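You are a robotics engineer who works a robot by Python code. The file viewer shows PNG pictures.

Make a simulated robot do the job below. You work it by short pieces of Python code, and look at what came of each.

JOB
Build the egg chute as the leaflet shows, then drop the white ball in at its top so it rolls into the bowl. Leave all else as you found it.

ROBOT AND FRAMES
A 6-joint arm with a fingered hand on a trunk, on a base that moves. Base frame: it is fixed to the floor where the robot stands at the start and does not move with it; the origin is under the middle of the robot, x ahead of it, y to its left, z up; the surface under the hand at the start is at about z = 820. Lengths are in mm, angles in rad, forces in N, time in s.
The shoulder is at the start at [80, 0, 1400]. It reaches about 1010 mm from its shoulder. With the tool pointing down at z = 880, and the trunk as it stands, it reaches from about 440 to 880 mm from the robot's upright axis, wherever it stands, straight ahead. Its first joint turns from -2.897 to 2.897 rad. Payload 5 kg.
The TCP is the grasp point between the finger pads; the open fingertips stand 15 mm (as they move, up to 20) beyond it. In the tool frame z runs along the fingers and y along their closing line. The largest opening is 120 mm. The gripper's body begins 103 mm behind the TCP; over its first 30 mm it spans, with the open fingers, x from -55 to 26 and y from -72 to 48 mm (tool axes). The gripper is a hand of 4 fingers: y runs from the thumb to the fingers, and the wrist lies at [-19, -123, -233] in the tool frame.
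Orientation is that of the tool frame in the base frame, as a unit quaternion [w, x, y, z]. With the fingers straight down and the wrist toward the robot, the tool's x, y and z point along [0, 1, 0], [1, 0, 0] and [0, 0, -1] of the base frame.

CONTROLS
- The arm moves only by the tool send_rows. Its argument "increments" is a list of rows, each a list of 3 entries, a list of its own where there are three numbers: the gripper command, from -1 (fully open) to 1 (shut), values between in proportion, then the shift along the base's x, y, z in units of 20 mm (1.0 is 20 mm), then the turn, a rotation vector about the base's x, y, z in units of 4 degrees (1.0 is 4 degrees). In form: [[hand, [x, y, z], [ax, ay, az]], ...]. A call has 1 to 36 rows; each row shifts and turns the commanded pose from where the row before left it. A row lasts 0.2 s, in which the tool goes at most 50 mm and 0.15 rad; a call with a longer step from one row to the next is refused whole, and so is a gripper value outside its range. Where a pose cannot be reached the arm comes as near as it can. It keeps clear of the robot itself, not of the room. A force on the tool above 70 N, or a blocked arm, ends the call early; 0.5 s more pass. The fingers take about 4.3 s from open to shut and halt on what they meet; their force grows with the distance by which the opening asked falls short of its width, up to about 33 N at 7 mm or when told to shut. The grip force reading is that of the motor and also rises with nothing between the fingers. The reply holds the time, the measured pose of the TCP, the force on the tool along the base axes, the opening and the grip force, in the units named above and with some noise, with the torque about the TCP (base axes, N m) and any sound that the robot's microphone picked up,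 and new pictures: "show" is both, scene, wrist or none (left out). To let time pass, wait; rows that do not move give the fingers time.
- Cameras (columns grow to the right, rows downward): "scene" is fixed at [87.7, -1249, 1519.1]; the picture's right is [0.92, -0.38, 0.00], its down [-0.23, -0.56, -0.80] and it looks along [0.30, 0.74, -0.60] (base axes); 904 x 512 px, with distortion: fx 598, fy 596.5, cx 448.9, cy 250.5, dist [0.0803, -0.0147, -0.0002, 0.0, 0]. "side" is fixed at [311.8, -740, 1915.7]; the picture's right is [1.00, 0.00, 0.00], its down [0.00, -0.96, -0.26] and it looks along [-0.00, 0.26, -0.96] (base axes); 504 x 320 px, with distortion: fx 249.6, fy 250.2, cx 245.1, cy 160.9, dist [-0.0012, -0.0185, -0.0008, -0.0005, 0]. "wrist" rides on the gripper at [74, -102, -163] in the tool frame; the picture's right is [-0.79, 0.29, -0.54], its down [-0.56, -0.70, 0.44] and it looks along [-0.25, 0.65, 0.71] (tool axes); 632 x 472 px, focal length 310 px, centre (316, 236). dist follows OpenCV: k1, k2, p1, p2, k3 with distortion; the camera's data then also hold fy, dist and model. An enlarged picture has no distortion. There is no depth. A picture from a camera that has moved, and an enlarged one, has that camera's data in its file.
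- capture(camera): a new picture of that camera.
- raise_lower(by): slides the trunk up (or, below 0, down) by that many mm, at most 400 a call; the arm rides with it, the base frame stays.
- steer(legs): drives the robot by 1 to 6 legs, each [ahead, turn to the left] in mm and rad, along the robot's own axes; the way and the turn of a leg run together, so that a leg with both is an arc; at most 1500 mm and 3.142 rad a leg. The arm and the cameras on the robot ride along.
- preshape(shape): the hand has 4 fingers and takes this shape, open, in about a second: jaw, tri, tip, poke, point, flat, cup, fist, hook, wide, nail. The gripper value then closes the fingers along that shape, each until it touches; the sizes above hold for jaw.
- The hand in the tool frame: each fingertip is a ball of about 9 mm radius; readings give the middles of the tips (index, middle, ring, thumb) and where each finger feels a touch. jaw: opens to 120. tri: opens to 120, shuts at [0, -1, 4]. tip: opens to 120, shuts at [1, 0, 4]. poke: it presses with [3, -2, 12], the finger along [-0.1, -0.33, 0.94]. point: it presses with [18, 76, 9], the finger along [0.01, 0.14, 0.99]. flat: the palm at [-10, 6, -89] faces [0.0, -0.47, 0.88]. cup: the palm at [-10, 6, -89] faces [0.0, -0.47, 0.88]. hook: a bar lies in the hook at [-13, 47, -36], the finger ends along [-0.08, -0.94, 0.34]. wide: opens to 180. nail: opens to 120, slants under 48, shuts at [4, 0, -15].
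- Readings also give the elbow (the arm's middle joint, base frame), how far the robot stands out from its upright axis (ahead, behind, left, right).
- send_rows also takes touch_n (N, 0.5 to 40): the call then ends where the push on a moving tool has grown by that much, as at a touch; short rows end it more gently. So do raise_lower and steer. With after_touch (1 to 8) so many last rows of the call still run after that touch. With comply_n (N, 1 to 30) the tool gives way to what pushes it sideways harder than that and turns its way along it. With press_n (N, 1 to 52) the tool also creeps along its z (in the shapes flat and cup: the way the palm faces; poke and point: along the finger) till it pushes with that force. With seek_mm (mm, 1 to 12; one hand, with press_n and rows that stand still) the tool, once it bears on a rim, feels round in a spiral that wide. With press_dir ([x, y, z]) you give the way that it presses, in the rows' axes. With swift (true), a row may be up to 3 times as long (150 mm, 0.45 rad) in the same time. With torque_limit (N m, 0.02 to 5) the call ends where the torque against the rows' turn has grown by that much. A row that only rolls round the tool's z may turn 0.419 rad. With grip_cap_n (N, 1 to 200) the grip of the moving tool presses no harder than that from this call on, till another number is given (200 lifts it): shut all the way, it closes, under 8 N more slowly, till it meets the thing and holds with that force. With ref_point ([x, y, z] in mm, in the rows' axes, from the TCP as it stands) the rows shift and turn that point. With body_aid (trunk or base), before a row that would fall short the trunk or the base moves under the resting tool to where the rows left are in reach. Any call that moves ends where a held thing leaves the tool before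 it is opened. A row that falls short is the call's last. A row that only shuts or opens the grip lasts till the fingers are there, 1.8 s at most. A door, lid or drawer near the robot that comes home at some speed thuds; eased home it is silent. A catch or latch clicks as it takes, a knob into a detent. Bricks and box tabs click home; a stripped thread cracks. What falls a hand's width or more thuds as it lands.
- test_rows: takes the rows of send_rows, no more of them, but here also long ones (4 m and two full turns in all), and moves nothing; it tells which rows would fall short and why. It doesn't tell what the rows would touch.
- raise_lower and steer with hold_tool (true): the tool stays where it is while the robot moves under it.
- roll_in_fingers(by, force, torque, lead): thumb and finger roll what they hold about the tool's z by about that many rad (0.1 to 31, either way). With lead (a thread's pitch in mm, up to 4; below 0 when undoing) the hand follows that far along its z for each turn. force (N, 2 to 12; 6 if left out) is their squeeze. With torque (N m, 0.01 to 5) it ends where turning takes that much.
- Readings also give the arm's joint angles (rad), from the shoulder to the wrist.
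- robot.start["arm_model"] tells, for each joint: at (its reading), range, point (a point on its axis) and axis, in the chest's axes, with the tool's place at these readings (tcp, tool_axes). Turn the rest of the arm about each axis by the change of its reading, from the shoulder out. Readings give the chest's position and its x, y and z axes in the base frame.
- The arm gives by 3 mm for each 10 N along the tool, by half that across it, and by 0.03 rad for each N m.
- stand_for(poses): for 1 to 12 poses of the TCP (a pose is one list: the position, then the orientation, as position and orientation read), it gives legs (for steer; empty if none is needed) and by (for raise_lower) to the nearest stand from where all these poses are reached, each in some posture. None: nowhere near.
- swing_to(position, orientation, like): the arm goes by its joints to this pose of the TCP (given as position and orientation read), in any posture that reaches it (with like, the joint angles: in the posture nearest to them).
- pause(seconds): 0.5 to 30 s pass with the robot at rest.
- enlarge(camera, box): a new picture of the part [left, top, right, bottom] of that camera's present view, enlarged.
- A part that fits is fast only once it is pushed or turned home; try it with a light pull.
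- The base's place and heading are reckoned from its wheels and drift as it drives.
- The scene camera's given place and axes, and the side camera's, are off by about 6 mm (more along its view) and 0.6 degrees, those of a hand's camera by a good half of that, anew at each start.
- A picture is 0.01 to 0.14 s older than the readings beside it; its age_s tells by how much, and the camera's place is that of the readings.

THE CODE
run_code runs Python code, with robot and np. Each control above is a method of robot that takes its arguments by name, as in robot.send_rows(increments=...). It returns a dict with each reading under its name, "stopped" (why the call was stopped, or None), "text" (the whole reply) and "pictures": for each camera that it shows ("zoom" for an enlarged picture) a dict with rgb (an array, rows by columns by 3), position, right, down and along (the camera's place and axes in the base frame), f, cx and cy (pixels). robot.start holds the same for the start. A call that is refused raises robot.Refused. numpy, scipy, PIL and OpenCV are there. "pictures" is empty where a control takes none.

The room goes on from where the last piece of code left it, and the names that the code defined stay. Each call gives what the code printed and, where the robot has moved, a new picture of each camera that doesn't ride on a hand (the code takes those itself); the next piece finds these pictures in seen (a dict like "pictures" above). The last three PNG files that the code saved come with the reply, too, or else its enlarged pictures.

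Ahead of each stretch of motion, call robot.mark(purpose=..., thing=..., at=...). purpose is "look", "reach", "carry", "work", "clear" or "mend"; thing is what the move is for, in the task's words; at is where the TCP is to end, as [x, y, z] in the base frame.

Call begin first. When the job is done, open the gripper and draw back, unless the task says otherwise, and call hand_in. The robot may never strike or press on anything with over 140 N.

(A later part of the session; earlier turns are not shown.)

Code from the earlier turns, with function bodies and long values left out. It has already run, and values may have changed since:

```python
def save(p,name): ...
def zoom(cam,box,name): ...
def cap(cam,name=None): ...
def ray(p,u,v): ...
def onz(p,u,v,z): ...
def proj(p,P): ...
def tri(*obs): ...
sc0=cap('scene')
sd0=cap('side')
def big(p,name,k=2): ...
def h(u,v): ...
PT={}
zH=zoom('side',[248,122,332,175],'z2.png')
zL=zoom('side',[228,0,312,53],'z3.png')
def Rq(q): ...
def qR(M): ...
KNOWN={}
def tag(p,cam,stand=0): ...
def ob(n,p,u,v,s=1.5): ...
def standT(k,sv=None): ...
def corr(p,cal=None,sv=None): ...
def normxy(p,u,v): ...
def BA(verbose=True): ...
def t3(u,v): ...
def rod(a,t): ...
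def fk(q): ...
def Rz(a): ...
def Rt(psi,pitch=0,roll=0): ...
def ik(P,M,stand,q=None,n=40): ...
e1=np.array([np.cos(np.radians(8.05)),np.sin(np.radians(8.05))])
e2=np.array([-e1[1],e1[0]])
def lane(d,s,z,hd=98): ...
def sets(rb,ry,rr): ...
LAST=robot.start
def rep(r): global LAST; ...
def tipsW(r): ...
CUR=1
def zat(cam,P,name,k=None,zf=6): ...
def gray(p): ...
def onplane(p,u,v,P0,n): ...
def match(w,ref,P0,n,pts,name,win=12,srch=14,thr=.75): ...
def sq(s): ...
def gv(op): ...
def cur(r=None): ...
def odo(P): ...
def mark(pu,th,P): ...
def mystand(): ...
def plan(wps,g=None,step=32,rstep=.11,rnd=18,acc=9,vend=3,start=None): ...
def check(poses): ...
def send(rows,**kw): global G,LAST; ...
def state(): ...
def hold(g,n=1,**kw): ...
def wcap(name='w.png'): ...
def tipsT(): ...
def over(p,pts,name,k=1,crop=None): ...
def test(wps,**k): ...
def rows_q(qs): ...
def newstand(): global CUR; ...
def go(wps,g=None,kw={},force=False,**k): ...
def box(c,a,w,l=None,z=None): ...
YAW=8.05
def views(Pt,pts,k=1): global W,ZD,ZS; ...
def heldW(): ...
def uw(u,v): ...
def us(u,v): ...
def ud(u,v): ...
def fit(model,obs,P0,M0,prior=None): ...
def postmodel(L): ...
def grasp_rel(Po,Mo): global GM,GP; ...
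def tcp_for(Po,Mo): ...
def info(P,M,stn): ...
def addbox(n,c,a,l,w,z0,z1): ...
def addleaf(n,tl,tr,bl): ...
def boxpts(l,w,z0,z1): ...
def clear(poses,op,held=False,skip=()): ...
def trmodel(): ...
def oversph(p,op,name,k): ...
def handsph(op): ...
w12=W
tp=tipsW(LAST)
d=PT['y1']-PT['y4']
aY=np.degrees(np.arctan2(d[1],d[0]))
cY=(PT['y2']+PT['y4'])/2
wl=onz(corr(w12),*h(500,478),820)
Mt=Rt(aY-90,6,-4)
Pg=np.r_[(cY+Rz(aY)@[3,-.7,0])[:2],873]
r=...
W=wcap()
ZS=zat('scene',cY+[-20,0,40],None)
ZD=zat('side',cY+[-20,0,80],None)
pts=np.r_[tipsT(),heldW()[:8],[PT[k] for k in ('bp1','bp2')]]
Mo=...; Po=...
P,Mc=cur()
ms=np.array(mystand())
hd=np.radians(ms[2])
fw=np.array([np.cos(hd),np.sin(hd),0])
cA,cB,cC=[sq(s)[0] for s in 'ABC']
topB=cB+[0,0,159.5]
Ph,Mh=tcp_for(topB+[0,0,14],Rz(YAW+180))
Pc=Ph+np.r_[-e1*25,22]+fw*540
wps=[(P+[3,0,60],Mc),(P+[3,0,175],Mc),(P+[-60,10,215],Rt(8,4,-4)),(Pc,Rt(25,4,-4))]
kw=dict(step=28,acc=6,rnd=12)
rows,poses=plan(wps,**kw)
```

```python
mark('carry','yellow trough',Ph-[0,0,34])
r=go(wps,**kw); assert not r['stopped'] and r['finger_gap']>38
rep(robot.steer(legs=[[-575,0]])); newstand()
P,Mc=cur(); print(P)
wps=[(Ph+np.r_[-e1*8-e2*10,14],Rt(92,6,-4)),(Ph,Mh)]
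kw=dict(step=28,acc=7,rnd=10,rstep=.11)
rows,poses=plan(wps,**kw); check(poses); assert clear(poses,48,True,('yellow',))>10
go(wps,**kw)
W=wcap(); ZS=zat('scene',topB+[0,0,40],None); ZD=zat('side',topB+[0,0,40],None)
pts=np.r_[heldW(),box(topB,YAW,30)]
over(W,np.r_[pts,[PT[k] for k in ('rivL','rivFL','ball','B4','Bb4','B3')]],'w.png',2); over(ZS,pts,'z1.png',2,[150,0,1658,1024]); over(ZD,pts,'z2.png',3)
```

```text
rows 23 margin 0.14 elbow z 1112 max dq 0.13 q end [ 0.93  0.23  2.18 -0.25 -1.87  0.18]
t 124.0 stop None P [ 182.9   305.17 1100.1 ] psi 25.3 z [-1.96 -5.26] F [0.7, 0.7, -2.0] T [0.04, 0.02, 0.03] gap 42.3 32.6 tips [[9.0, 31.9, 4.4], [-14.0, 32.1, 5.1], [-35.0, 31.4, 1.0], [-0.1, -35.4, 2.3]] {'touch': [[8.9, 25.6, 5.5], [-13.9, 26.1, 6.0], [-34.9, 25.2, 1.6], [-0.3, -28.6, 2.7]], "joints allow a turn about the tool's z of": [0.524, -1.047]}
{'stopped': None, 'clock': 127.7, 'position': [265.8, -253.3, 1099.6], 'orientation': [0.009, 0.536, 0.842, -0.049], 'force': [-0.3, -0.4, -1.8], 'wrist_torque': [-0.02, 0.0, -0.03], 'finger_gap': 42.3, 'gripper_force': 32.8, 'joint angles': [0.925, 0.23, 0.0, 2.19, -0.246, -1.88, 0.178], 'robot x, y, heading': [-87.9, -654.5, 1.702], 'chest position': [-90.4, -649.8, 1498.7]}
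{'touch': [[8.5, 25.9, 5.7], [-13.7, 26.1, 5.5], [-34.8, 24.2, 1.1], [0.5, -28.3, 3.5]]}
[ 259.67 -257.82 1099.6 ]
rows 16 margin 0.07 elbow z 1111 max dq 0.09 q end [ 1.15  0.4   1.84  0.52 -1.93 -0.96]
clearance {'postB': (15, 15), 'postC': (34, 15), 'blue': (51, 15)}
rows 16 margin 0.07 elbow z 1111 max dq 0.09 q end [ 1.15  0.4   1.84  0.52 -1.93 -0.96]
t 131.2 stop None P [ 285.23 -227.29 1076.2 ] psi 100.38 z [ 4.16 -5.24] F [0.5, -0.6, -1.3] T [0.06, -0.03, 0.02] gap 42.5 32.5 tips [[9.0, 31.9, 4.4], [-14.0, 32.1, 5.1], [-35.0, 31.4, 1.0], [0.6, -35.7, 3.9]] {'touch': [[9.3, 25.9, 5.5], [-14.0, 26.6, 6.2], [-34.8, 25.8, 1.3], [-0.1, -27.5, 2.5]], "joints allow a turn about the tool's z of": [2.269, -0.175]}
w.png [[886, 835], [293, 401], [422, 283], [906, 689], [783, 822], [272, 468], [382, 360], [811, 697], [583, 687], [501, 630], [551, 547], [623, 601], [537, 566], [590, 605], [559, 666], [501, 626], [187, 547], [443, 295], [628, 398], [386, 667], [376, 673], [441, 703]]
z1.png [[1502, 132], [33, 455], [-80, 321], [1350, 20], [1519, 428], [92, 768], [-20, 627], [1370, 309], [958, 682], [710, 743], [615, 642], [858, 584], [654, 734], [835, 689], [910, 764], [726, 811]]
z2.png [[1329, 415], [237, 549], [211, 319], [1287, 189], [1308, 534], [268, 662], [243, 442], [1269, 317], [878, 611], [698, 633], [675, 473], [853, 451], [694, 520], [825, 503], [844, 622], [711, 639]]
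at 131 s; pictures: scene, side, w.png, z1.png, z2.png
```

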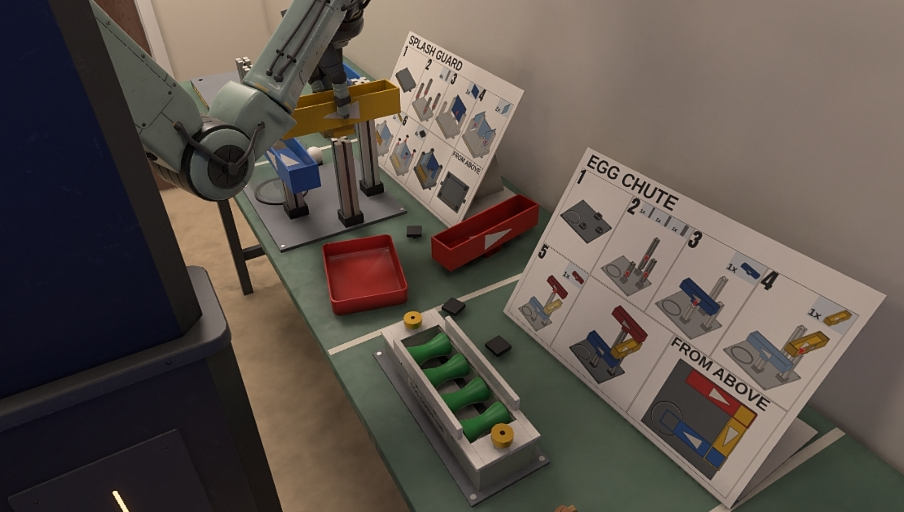

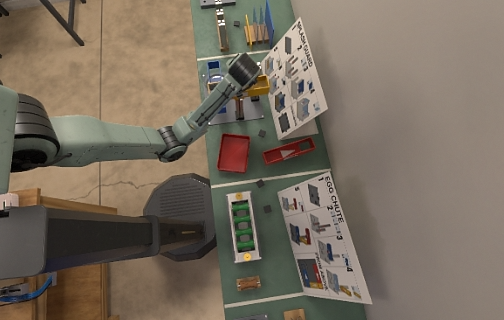

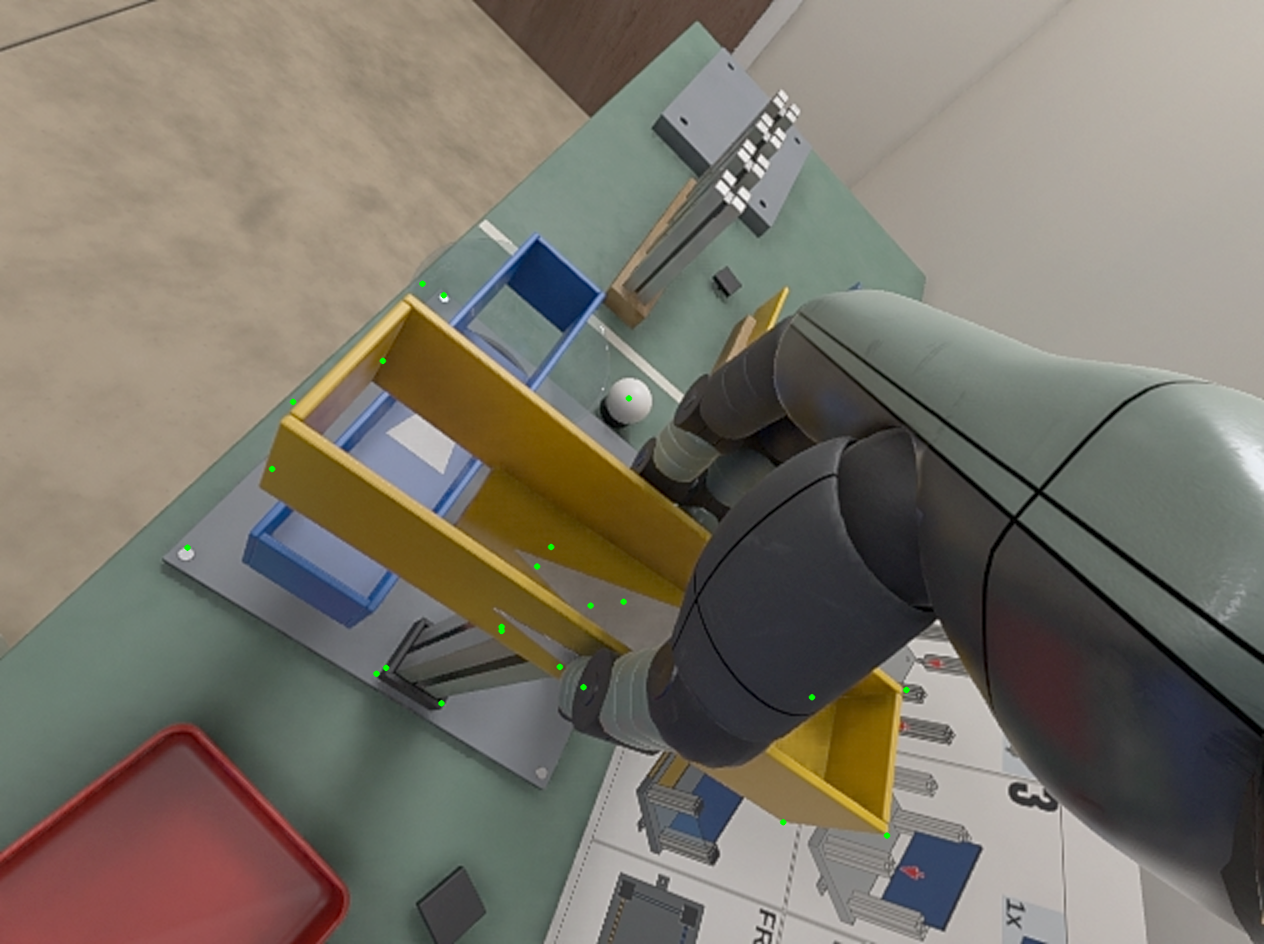

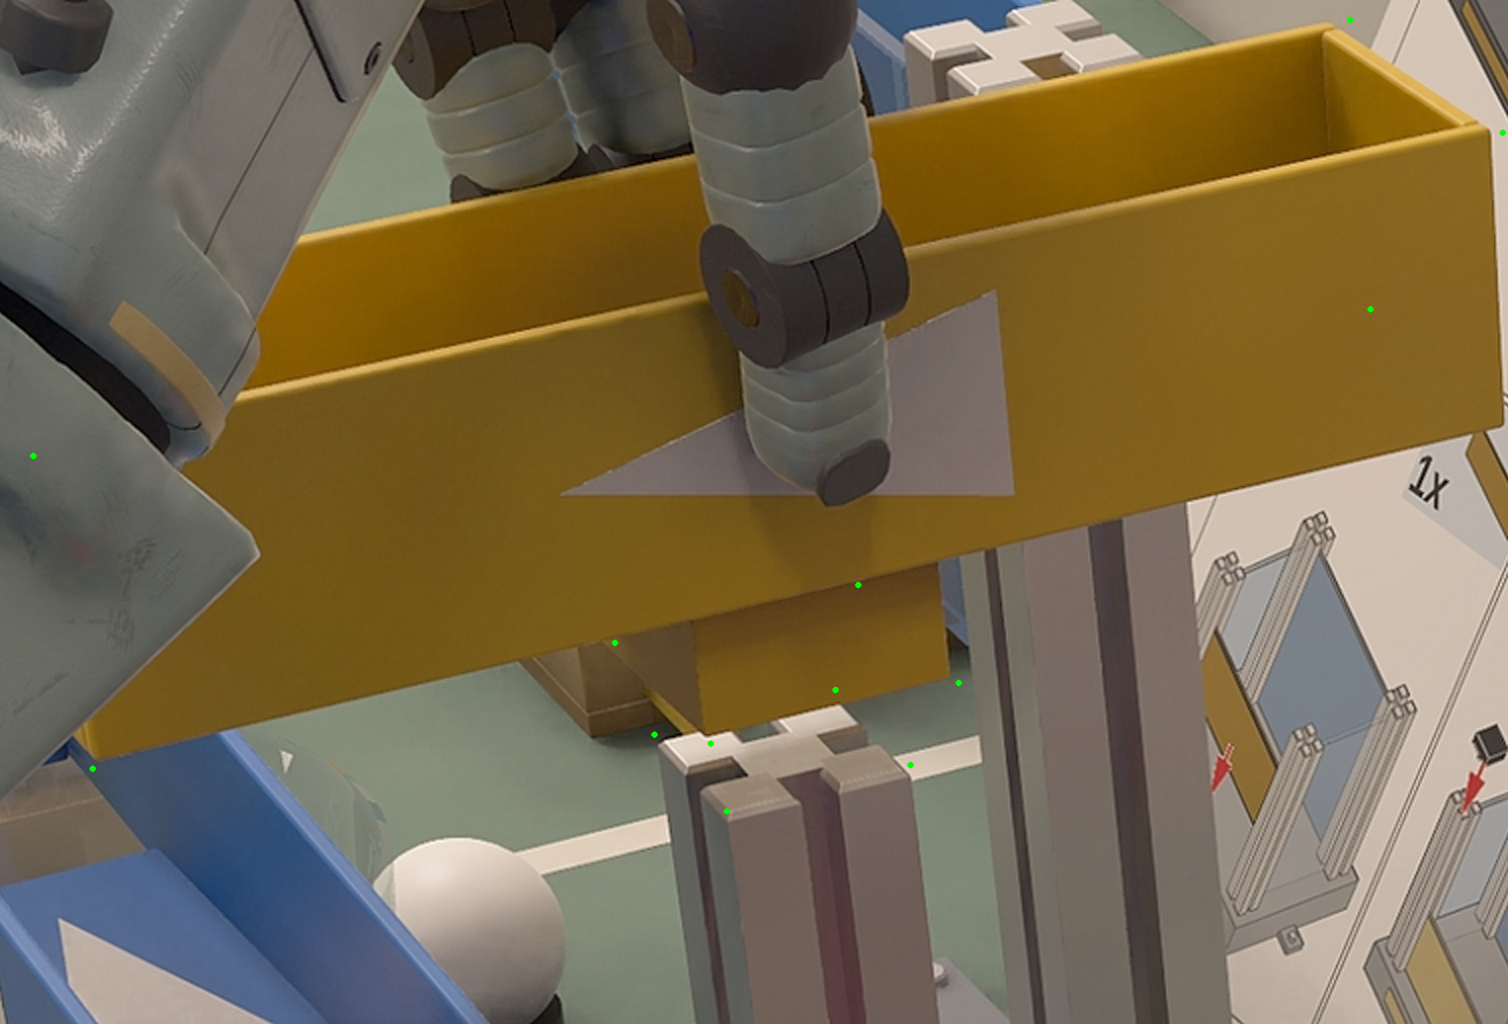

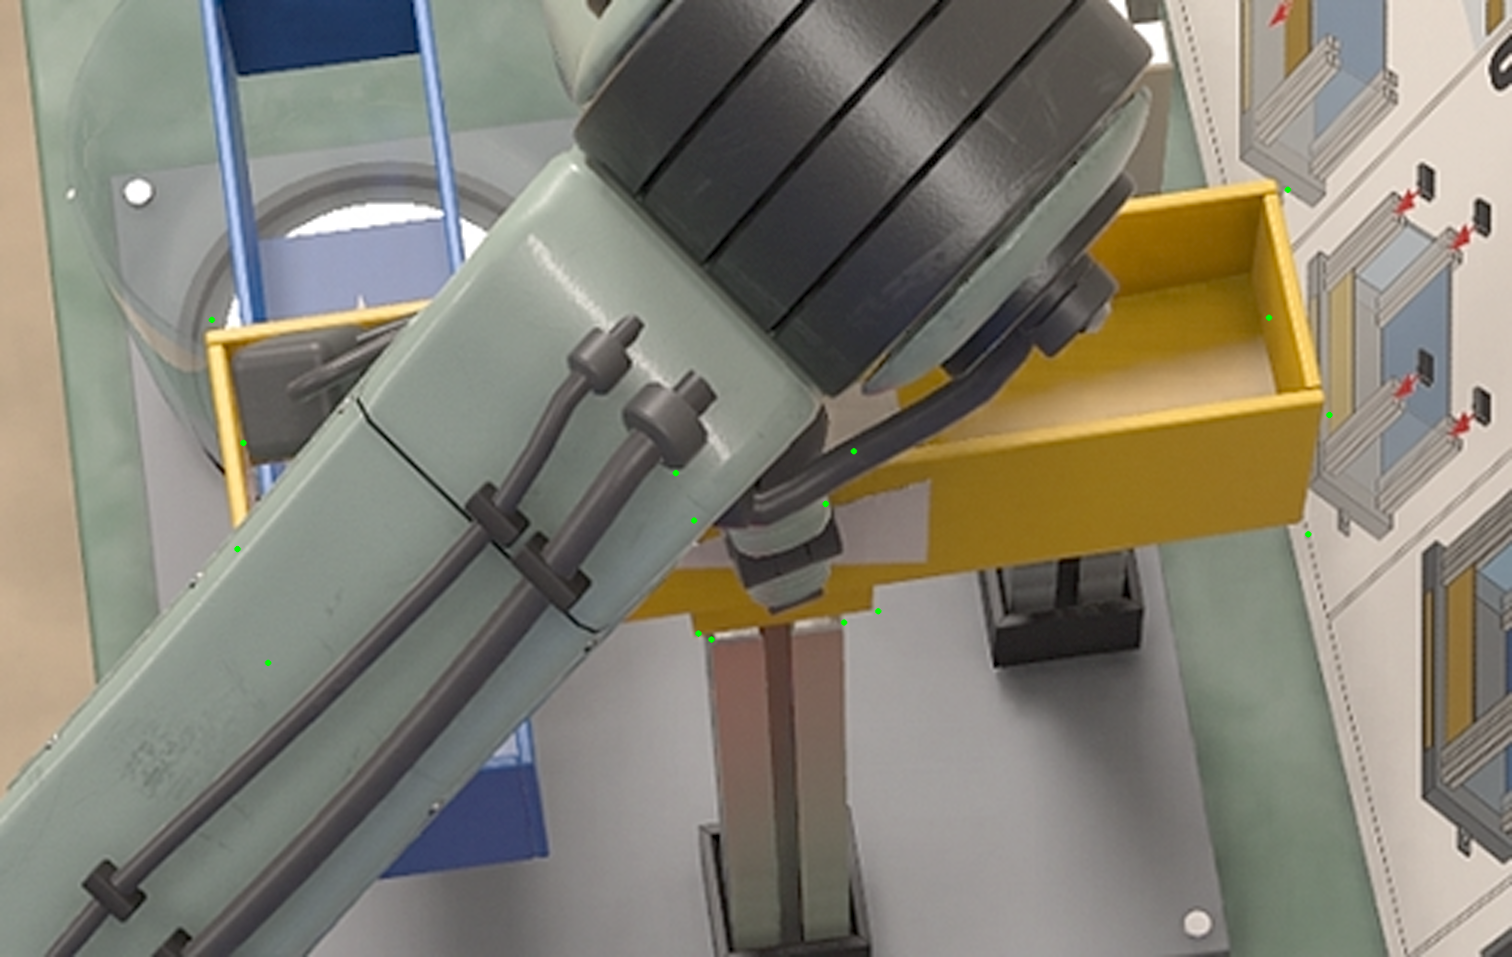

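```python
w13=W
def us2(u,v): return ((u+150+.5)/2-.5,(v+.5)/2-.5)
for k,uv in {'rivL':(186,554),'rivFL':(444,298),'ball':(629,401),'rivR':(541,773),'cap1':(461,866),'cap2':(487,909),'cap4':(415,904)}.items(): ob(k,w13,*h(*uv),.8)
O=[(0,ZS,us2(1489,130)),(3,ZS,us2(1330,22)),(4,ZS,us2(1503,426)),(5,ZS,us2(93,758)),(8,ZS,us2(949,673)),(9,ZS,us2(705,735)),(0,ZD,t3(1322,400)),(3,ZD,t3(1275,179)),(2,ZD,t3(206,331)),(4,ZD,t3(1301,521)),(8,ZD,t3(872,610)),(9,ZD,t3(694,634)),
(1,w13,h(281,419)),(2,w13,h(410,294)),(5,w13,h(260,486)),(0,w13,h(888,834)),(3,w13,h(903,686)),(4,w13,h(783,821))]
for i,p,uv in O: ob('h13_%d'%i,p,*uv,1)
ob('pB4',ZS,*us2(729,820),1); ob('pB4',ZD,*t3(712,641),1); ob('pB3',ZS,*us2(909,774),1); ob('pB3',ZD,*t3(843,627),1)
BA(); cA,cB,cC=[sq(s)[0] for s in 'ABC']
Po,Mo=fit(trmodel(),O,topB+[0,0,12],Rz(188)); print(Po-cB)
pB=np.array([onz(corr(ZS),*us2(*uv),(PT['pB3'][2]+PT['pB4'][2])/2) for uv in [(657,743),(909,774)]]).mean(0); print('post',pB-cB,PT['pB3']-cB,PT['pB4']-cB)
print('collar',(PT['h13_8']+PT['h13_9'])/2+np.r_[e2*19.75,0]-cB,PT['h13_8']-PT['h13_9'])
```

```text
scene [ 0.55 -0.09  9.55] [ 0.06 -0.49  0.14]
side [-1.56 -2.01 -2.2 ] [-0.38 -0.02  0.04]
wrist [-1.13  1.27 -5.51] [-0.31 -0.31 -0.07]
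stand 1 [-9.17 -4.59] -0.4021271372455417
stand 2 [-9.73 -2.36] -0.6066953281044513
stand 3 [-12.    -5.05] -0.5883232483160501
stand 4 [-5.7  -5.27] -0.19469924709465758
stand 5 [-5.51 -6.47] 0.029079818468033484
stand 6 [-5.24 -6.62] -0.006719147337457851
stand 7 [-7.94 -1.45] -0.404659602088806
stand 8 [-7.05 -2.44] -0.06829798194705551
stand 9 [-5.85 -0.07] -0.47894005815904434
stand 10 [-6.35 -5.16] 0.07599297462447495
stand 11 [-7.85 -2.34] 0.06486019235585612
rms 0.5586061362928387 []
fit [ 283.99 -228.69 1025.49] yaw -170.09 lean [1.1  0.81] res [1.26 0.59 0.72 0.18 1.99 1.19 1.52 0.8  1.24 0.1  0.5  0.76 0.65 1.58
 1.1  0.21 0.66 0.31]
[  0.17  -1.94 175.39]
post [  0.06  -0.   157.86] [ 16.65 -13.21 158.08] [-12.4  -16.55 157.64]
collar [  0.99  -2.45 176.32] [39.04  5.82  0.08]
at 131 s; pictures: none, as the robot has not moved
```

```python
grasp_rel(Po+[.4,-.25,.4],Mo); topB=cB+[0,0,159]
mark('carry','yellow trough',tcp_for(topB-[0,0,20],Rz(YAW+180))[0])
go([tcp_for(topB+[0,0,7],Rz(YAW+180)),tcp_for(topB-[0,0,28],Rz(YAW+180))],step=4.5,rstep=.035,rnd=2,acc=3,kw=dict(touch_n=5))
HELD=(trmodel()-GP)@GM; print('collar',heldW()[8:].mean(0)-topB)
ZS=zat('scene',topB+[0,0,10],None); over(ZS,heldW(),'z1.png'); W=wcap()
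```

```text
rows 11 margin 0.09 elbow z 1128 max dq 0.02 q end [ 1.15  0.33  1.8   0.49 -1.8  -1.  ]
t 134.0 stop stopped in row 11: the force on the tool changed by as much as was asked; the commanded pose now lies on the row's line, as far along as the tool got P [ 281.86 -224.12 1037.  ] psi 98.82 z [ 5.18 -4.52] F [-0.2, -0.2, 1.1] T [0.0, 0.03, 0.03] gap 42.8 32.9 tips [[8.5, 31.9, 4.7], [-14.0, 32.1, 5.1], [-34.4, 30.5, 1.0], [0.6, -35.7, 3.9]] {'touch': [[7.9, 26.5, 4.9], [-13.9, 24.5, 4.9], [-34.0, 23.8, 0.1], [1.2, -29.2, 2.4]], "joints allow a turn about the tool's z of": [2.443, -0.349], 'stopped in row 11': "the force on the tool changed by as much as was asked; the commanded pose now lies on the row's line, as far along as the tool got"}
collar [  0.28  -0.89 -22.44]
z1.png [[814, 93], [99, 266], [41, 196], [737, 34], [822, 235], [128, 416], [70, 342], [747, 173], [549, 363], [428, 395], [380, 343], [498, 312]]
at 134 s; pictures: scene, side, z1.png, w.png
```

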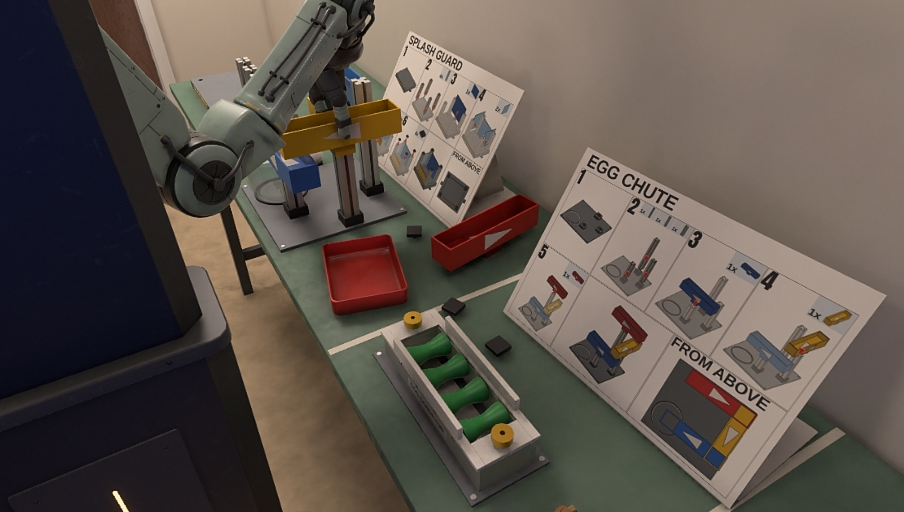

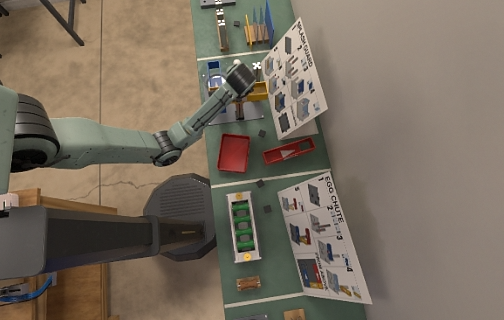

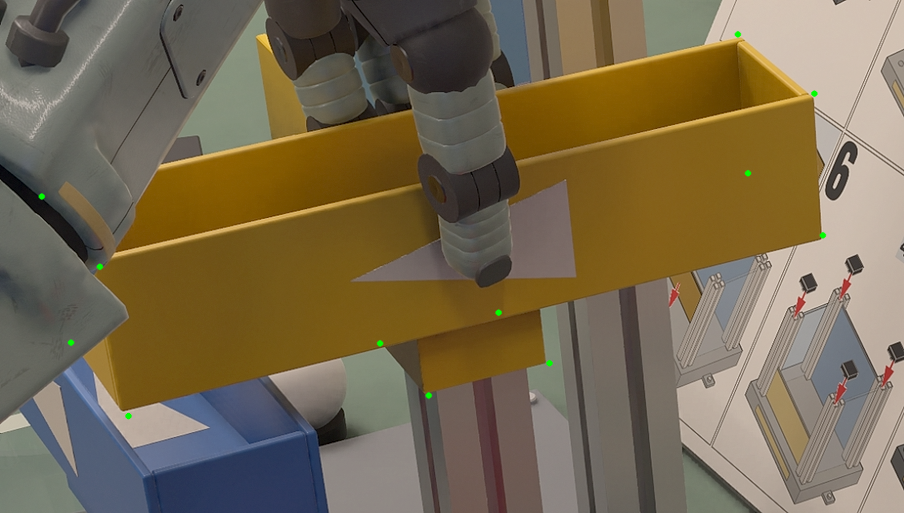

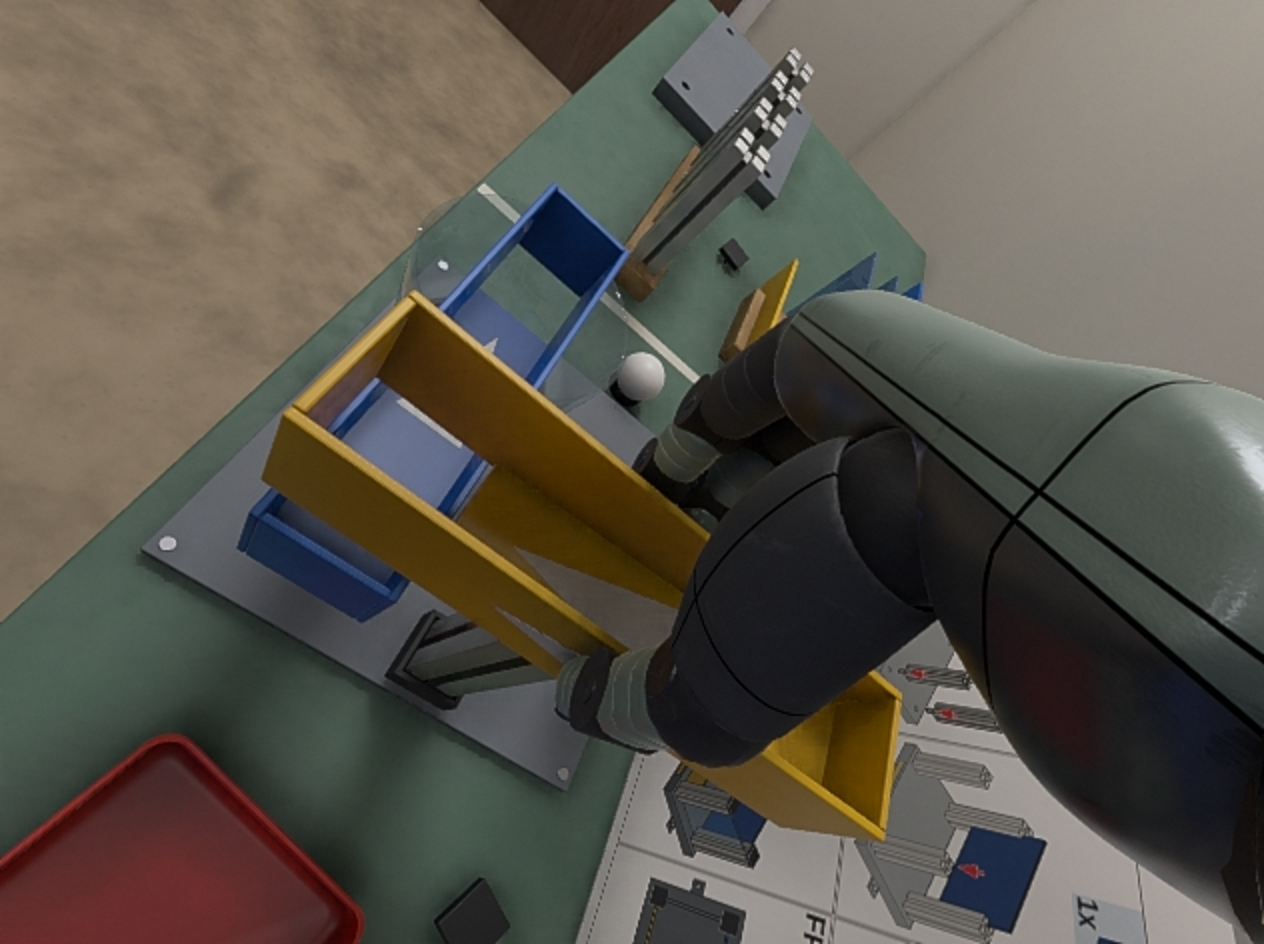

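```python
U=np.array([PT['r'+str(i)] for i in range(1,5)]); cR=U.mean(0); d=U[1]+U[2]-U[0]-U[3]; aR=np.degrees(np.arctan2(d[1],d[0])); print(cR,aR)
addbox('red',cR,aR,226,53.5,842,890); addbox('yellow',cB,8,226,54,1010,1059)
cs=corr(sd0); addleaf('leaf1',PT['L1tr'],onz(cs,*t3(900,51),PT['L1tr'][2]),onz(corr(zH),*h(365,221),824))
addleaf('leaf2',*[tri((corr(sc0),*a),(cs,*t3(*b)))[0] for a,b in [((587,148),(990,515)),((886,296),(1116,911)),((504,312),(832,578))]])
for roll in (-22,-25):
  for pitch in (0,-4):
    for op in (68,76):
        Mt=Rt(aR+90,pitch,roll); Pg=cR+Rz(aR)@[-4,0,-24]; print(roll,pitch,op,info(Pg,Mt,mystand()),end=' '); clear([(Pg+[-.3*z,0,z],Mt) for z in range(0,100,5)],op)
```

```text
[ 500.01 -414.47  890.24] 18.249975921713467
-22 0 68 1.67/0.88/-1.35 clearance {'red': (4, 6), 'leaf1': (6, 0), 'leaf2': (55, 0)}
-22 0 76 1.67/0.88/-1.35 clearance {'red': (8, 6), 'leaf1': (3, 0), 'leaf2': (55, 0)}
-22 -4 68 1.69/0.81/-1.36 clearance {'red': (3, 6), 'leaf1': (8, 0), 'leaf2': (45, 0)}
-22 -4 76 1.69/0.81/-1.36 clearance {'red': (7, 6), 'leaf1': (6, 0), 'leaf2': (45, 0)}
-25 0 68 1.67/0.94/-1.33 clearance {'red': (4, 6), 'leaf1': (6, 0), 'leaf2': (61, 0)}
-25 0 76 1.67/0.94/-1.33 clearance {'red': (8, 6), 'leaf1': (4, 0), 'leaf2': (61, 0)}
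-25 -4 68 1.70/0.87/-1.34 clearance {'red': (3, 6), 'leaf1': (9, 0), 'leaf2': (50, 0)}
-25 -4 76 1.70/0.87/-1.34 clearance {'red': (7, 6), 'leaf1': (7, 0), 'leaf2': (50, 0)}
at 134 s; pictures: none, as the robot has not moved
```

```python
mark('work','yellow trough',cur()[0]-[0,0,1])
hold(1.0,4,press_n=6,press_dir=[0,0,-1]); print('collar',heldW()[8:].mean(0)-topB)
P,Mc=cur()
mark('clear','yellow trough',P+[0,0,60])
hold(gv(72),1)
P,Mc=cur()
Mt=Rt(aR+90,-3,-25); Pg=cR+Rz(aR)@[-6,0,-24]
wps=[(P+[0,0,62],Rt(99,3,-9),gv(76)),(P+[55,-110,66],Rt(104,-1,-20),gv(72)),(Pg+[-50,0,140],Mt,gv(70)),(Pg+[-20,0,66],Mt)]
kw=dict(step=30,acc=7,rnd=10)
rows,poses=plan(wps,**kw); check(poses); assert clear(poses,72)>3
mark('reach','red trough',Pg)
go(wps,**kw)
W=wcap(); ZS=zat('scene',cR+[0,0,20],None); ZD=zat('side',cR+[0,0,20],None)
pts=np.r_[tipsT(),U,[PT[k] for k in ('rb4','cap1','cap2','rivR')]]
over(W,pts,'w.png',2); over(ZS,pts,'z1.png'); over(ZD,pts,'z2.png',2)
```

```text
t 134.9 stop None P [ 281.86 -224.02 1036.8 ] psi 98.71 z [ 5.18 -4.53] F [-0.5, 0.1, 4.2] T [-0.05, 0.0, -0.01] gap 42.9 32.7 tips [[8.5, 31.9, 4.7], [-14.0, 32.1, 5.1], [-34.4, 30.5, 1.0], [0.6, -35.7, 3.9]] {'mean force': [-0.32, -0.44, 3.61], 'touch': [[8.6, 26.2, 5.6], [-14.3, 25.4, 4.6], [-34.9, 23.9, 1.1], [1.3, -28.4, 3.2]], "joints allow a turn about the tool's z of": [2.443, -0.349]}
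collar [  0.27  -0.79 -22.64]
t 137.2 stop None P [ 282.36 -223.81 1037.1 ] psi 98.71 z [ 5.17 -4.41] F [0.2, 0.5, 0.3] T [-0.01, -0.02, -0.02] gap 71.9 0.1 tips [[7.7, 44.7, 4.7], [-14.7, 45.5, 5.1], [-36.1, 45.3, 1.9], [-0.3, -46.7, 4.5]] {'mean force': [0.06, 0.05, -0.04], "joints allow a turn about the tool's z of": [2.443, -0.349]}
rows 19 margin 0.11 elbow z 1122 max dq 0.1 q end [ 1.69  0.43  1.25  0.79 -1.52 -2.  ]
clearance {'postB': (30, 0), 'postC': (23, 0), 'yellow': (5, 0), 'red': (29, 18), 'leaf1': (36, 18), 'blue': (55, 0)}
rows 19 margin 0.11 elbow z 1122 max dq 0.1 q end [ 1.69  0.43  1.25  0.79 -1.52 -2.  ]
t 141.3 stop None P [ 472.57 -416.7   928.3 ] psi 108.19 z [22.07 10.2 ] F [0.3, 0.8, 0.3] T [-0.03, 0.01, 0.01] gap 70.5 0.1 tips [[8.3, 43.6, 4.6], [-14.0, 43.8, 5.0], [-36.1, 45.3, 1.9], [0.0, -45.0, 3.3]] {"joints allow a turn about the tool's z of": [4.538, -1.222]}
w.png [[641, 489], [685, 520], [733, 544], [579, 721], [412, 390], [714, 728], [694, 842], [310, 514], [222, 541], [500, 327], [514, 382], [567, 321]]
z1.png [[267, 191], [318, 144], [361, 89], [482, 304], [117, 410], [645, 151], [761, 216], [232, 491], [234, 618], [-29, 346], [59, 344], [-57, 244]]
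z2.png [[373, 205], [431, 180], [487, 150], [481, 429], [175, 362], [757, 178], [811, 308], [224, 499], [214, 528], [144, 92], [217, 115], [173, -67]]
at 141 s; pictures: scene, side, w.png, z1.png, z2.png
```

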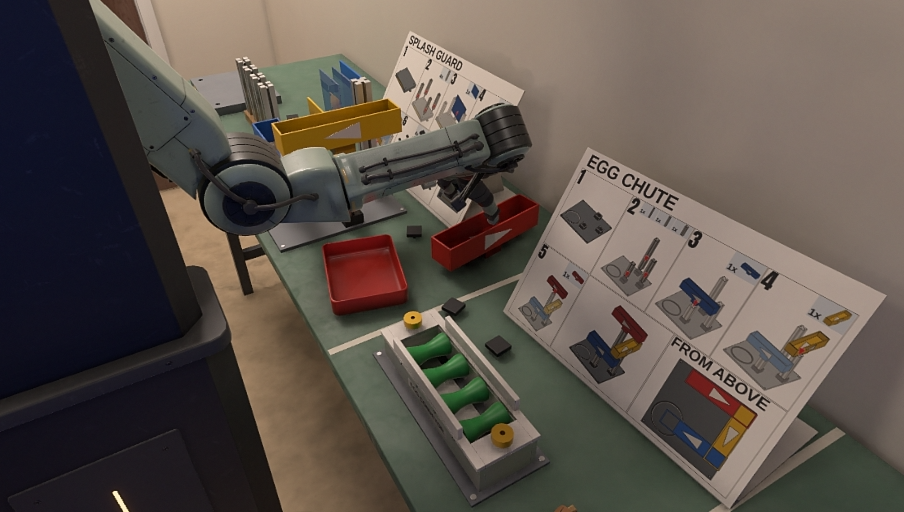

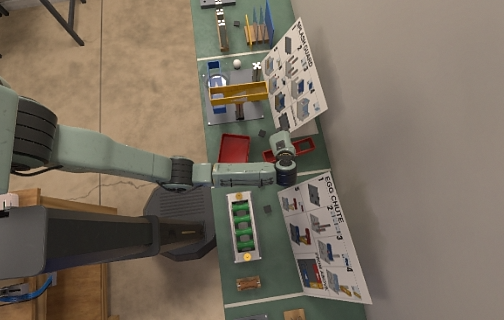

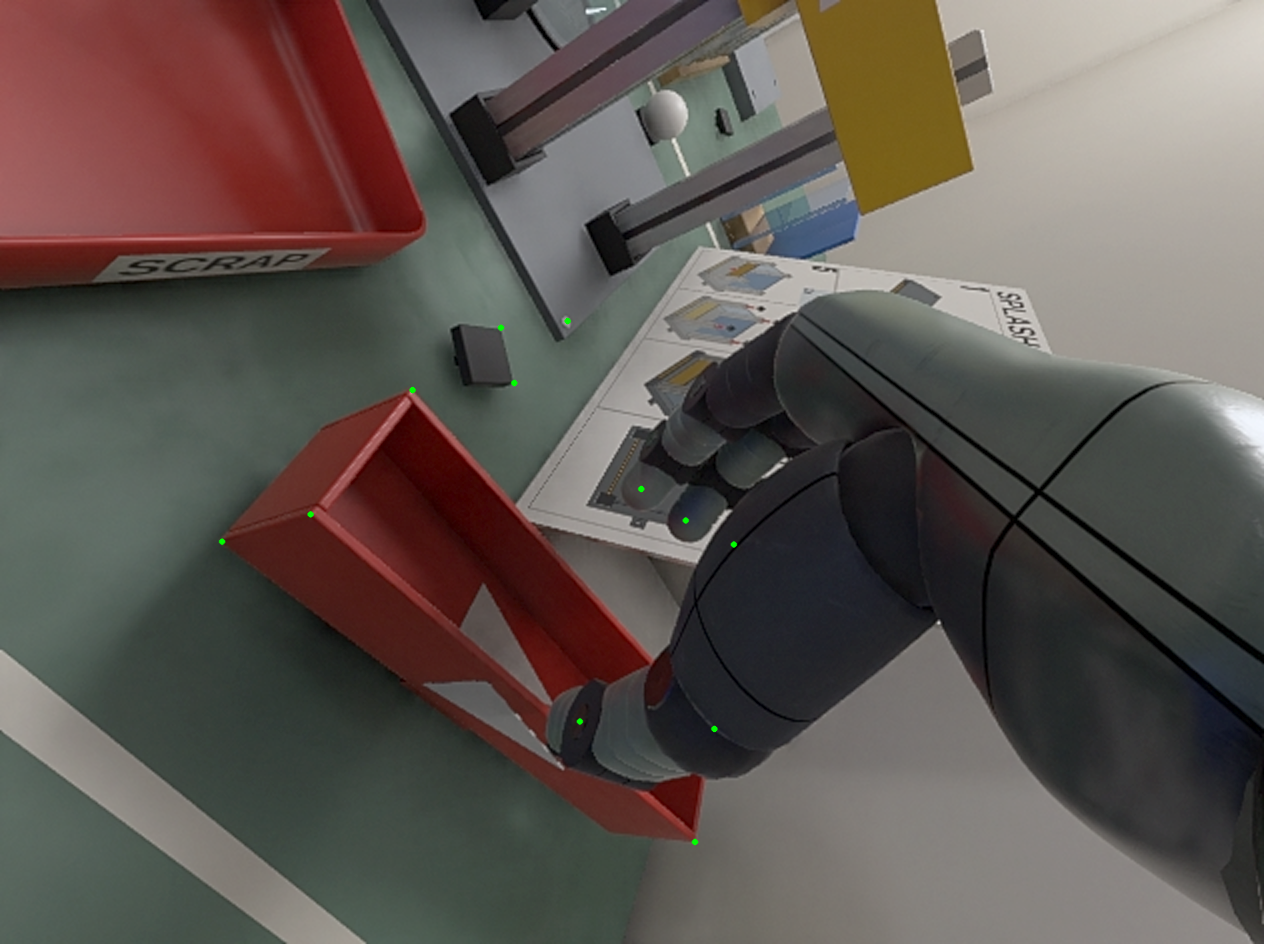

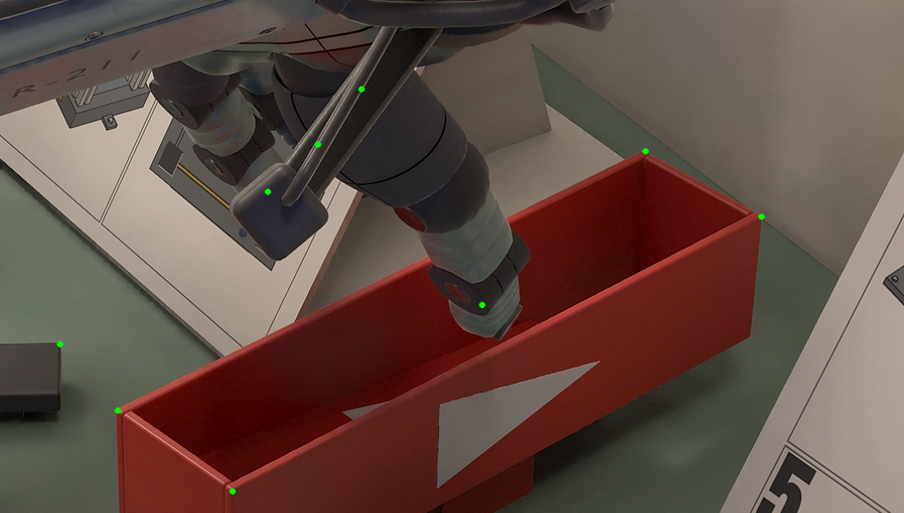

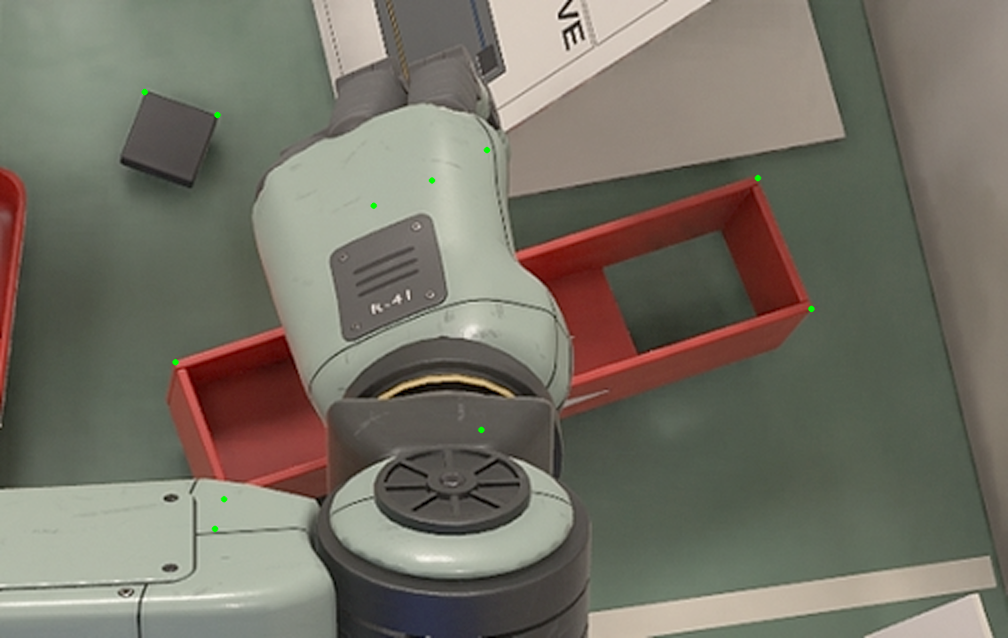

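```python
mark('reach','red trough',Pg)
r=go([(Pg,Mt)],g=gv(70),step=10,acc=5,kw=dict(touch_n=4))
if not r['stopped']: r=hold(1.0,1)
grasp_rel(cR-[0,0,70],Rz(aR)); HELD=(trmodel()-GP)@GM
W=wcap(); ZS=zat('scene',cR+[0,0,0],None)
over(W,heldW(),'w.png',2); over(ZS,heldW(),'z1.png')
P,Mc=cur(); topC=cC+[0,0,229]
Ph,Mh=tcp_for(topC+[0,0,14],Rz(YAW-90))
wps=[(P+[-16,-5,55],Mc),(P+[-50,-12,140],Rt(92,-3,-25)),([420,-400,1140],Rt(45,-3,-25)),(Ph+[12,-80,25],Mh),(Ph+[0,0,20],Mh),(Ph,Mh)]
kw=dict(step=26,acc=6,rnd=14,rstep=.1)
rows,poses=plan(wps,**kw); check(poses); clear(poses,48,True,('red',))
```

```text
rows 9 margin 0.5 elbow z 1147 max dq 0.05 q end [ 1.69  0.52  0.9   0.82 -1.34 -2.18]
t 144.5 stop None P [ 495.37 -416.77  869.2 ] psi 108.19 z [22.07 10.2 ] F [-0.5, 0.1, -0.1] T [0.03, -0.01, -0.02] gap 70.5 0.1 tips [[8.3, 43.6, 4.6], [-14.0, 43.8, 5.0], [-36.1, 45.3, 1.9], [0.0, -45.0, 3.3]] {"joints allow a turn about the tool's z of": [1.396, -1.222]}
t 146.2 stop None P [ 495.07 -416.87  869.3 ] psi 108.16 z [21.89 10.07] F [0.1, 0.0, 0.8] T [0.01, -0.05, -0.02] gap 43.9 33.2 tips [[8.3, 32.5, 5.0], [-14.1, 32.0, 4.5], [-36.5, 30.8, -0.2], [0.8, -34.3, 3.3]] {'mean force': [0.19, -0.17, 0.24], 'touch': [[7.5, 25.9, 4.5], [-14.0, 24.9, 3.9], [-36.2, 24.8, 0.1], [1.0, -27.9, 3.4]], "joints allow a turn about the tool's z of": [1.396, -1.222]}
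w.png [[524, 245], [821, 693], [815, 822], [423, 367], [403, 308], [724, 695], [705, 812], [290, 426], [524, 539], [580, 599], [547, 688], [481, 629]]
z1.png [[116, 356], [644, 96], [763, 162], [232, 438], [120, 482], [635, 216], [751, 283], [233, 565], [358, 431], [448, 384], [533, 439], [442, 489]]
rows 30 margin 0.15 elbow z 1112 max dq 0.15 q end [ 0.69  0.69  1.43 -0.81 -1.8   0.41]
clearance {'postC': (14, 29), 'yellow': (51, 29), 'leaf1': (18, 0), 'leaf2': (57, 0), 'wall': (63, 0)}
at 146 s; pictures: scene, side, w.png, z1.png
```

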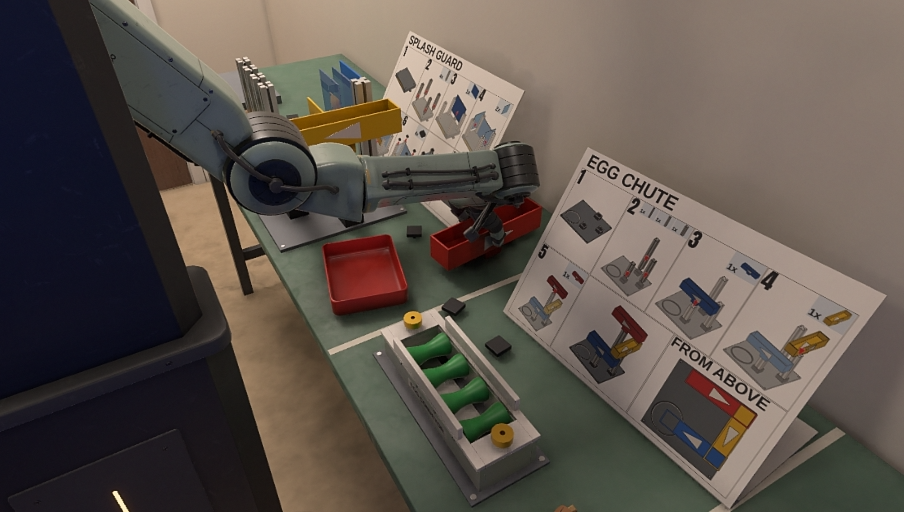

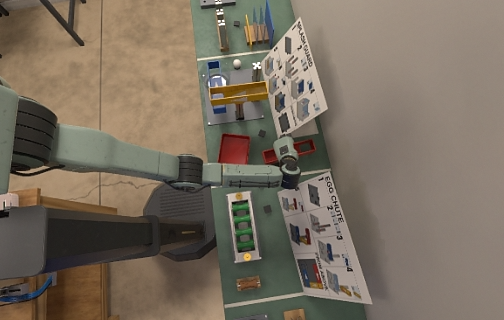

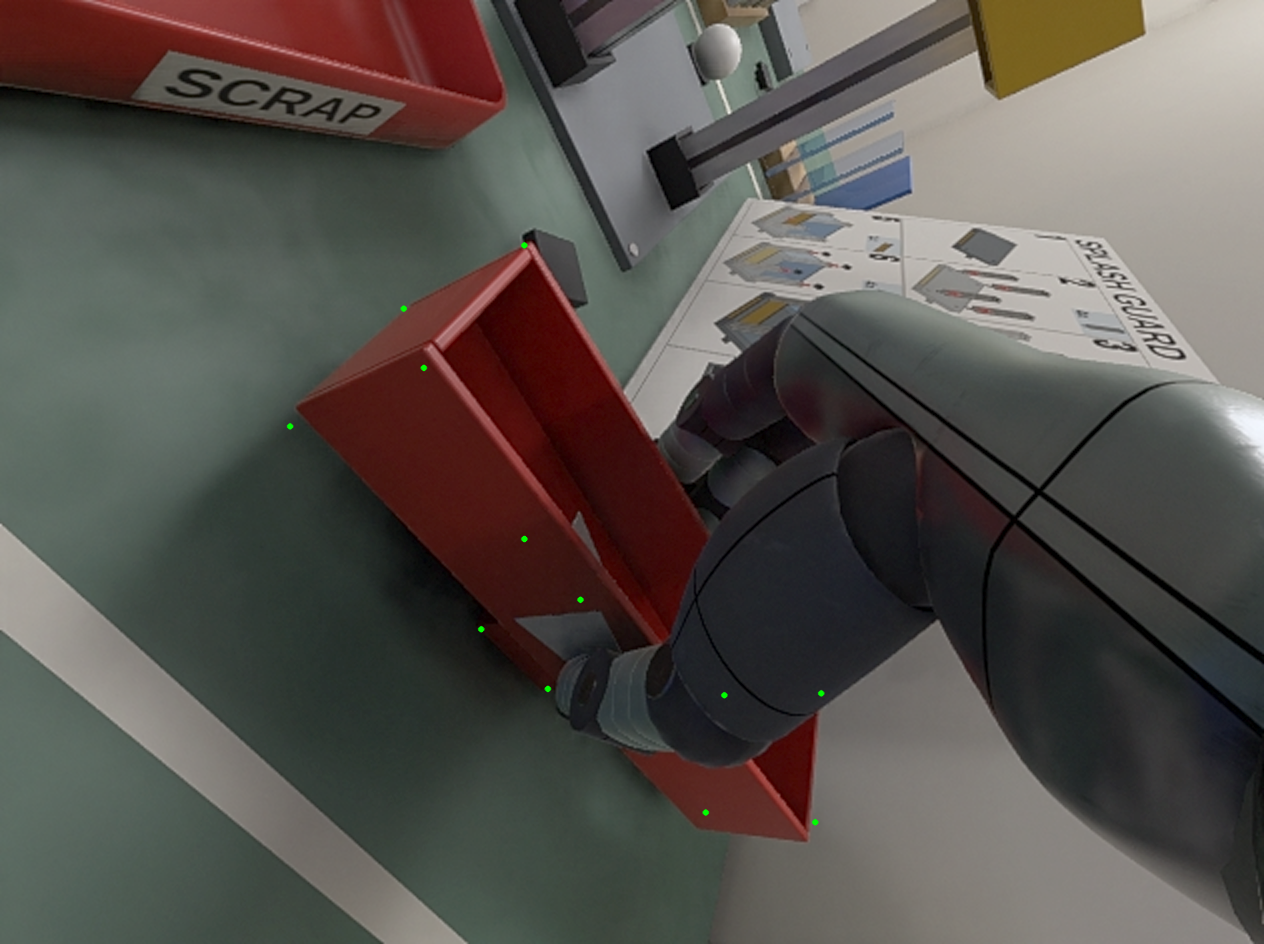

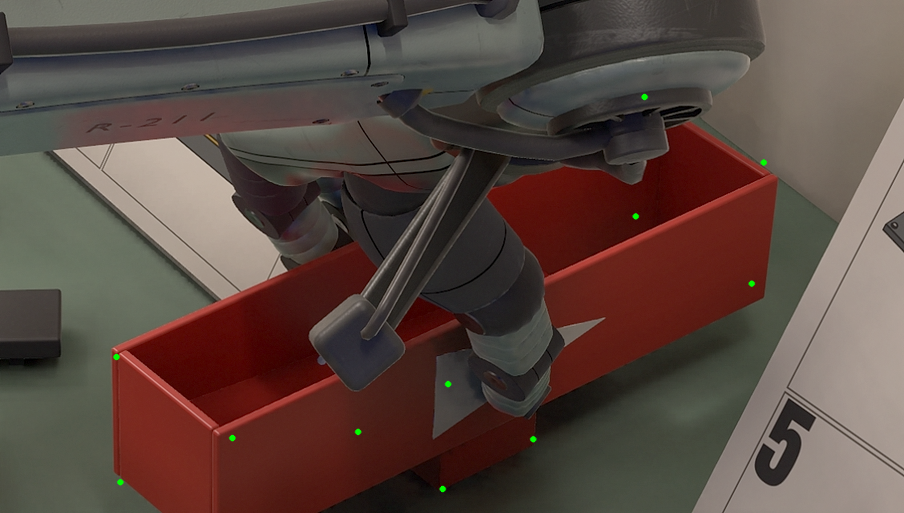

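```python
Po,Mo=fit(trmodel(),[(0,W,h(530,240)),(3,W,h(427,346)),(7,W,h(296,409)),(2,W,h(808,841)),(6,W,h(699,828)),(0,ZS,(112,349)),(3,ZS,(218,432)),(2,ZS,(777,176)),(6,ZS,(764,297))],cR-[0,0,70],Rz(aR))
grasp_rel(Po,Mo); HELD=(trmodel()-GP)@GM
Ph,Mh=tcp_for(topC+[0,0,14],Rz(YAW-90))
wps=[(P+[-16,-5,55],Mc),(P+[-50,-12,140],Rt(92,-3,-25)),([420,-400,1140],Rt(45,-3,-25)),(Ph+[12,-80,25],Mh),(Ph+[0,0,20],Mh),(Ph,Mh)]
rows,poses=plan(wps,**kw); assert clear(poses,48,True,('red',))>10
mark('carry','red trough',Ph-[0,0,34])
go(wps,**kw)
W=wcap(); ZS=zat('scene',topC+[0,0,45],None); ZD=zat('side',topC+[0,0,55],None,zf=5)
pts=np.r_[heldW(),box(topC,YAW,30)]
over(W,np.r_[pts,[PT[k] for k in ('rivR','rivFR','ball','C4','Cb4','C1')]],'w.png',2); over(ZS,pts,'z1.png',2,[150,0,1658,1024]); over(ZD,pts,'z2.png',3)
```

```text
fit [ 499.95 -416.26  819.82] yaw 15.28 lean [0.24 0.07] res [1.3  0.99 0.38 1.13 0.86 1.12 0.76 0.47 0.54]
clearance {'postC': (14, 29), 'yellow': (51, 29), 'leaf1': (18, 0), 'leaf2': (57, 0), 'wall': (64, 0)}
rows 30 margin 0.17 elbow z 1112 max dq 0.15 q end [ 0.7   0.68  1.45 -0.79 -1.78  0.36]
t 152.5 stop None P [ 355.14 -125.03 1140.8 ] psi 11.22 z [  7.4 -23.3] F [0.0, 0.3, -0.5] T [0.0, -0.02, -0.01] gap 42.7 33.1 tips [[7.6, 30.8, 4.5], [-15.3, 32.2, 4.8], [-35.0, 31.7, -0.2], [0.0, -34.8, 4.3]] {'touch': [[8.2, 26.9, 4.2], [-14.1, 25.4, 3.7], [-35.4, 24.4, 0.3], [0.1, -29.8, 4.0]], "joints allow a turn about the tool's z of": [0.873, -1.92]}
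w.png [[531, 249], [817, 714], [808, 845], [427, 357], [412, 310], [719, 714], [697, 832], [294, 416], [522, 545], [576, 609], [540, 697], [475, 632], [468, 630], [503, 567], [544, 614], [515, 678], [344, 711], [-25, 430], [-335, 488], [219, 700], [204, 702], [161, 662]]
z1.png [[602, 58], [1213, 447], [872, 514], [295, 110], [633, 348], [1232, 768], [901, 840], [334, 403], [835, 653], [939, 730], [704, 780], [605, 700], [659, 779], [831, 743], [908, 802], [733, 839]]
z2.png [[795, -1], [951, 795], [723, 825], [580, 25], [784, 144], [932, 909], [715, 938], [580, 169], [811, 510], [836, 643], [682, 662], [658, 529], [682, 575], [795, 561], [813, 660], [699, 674]]
at 153 s; pictures: scene, side, w.png, z1.png, z2.png
```

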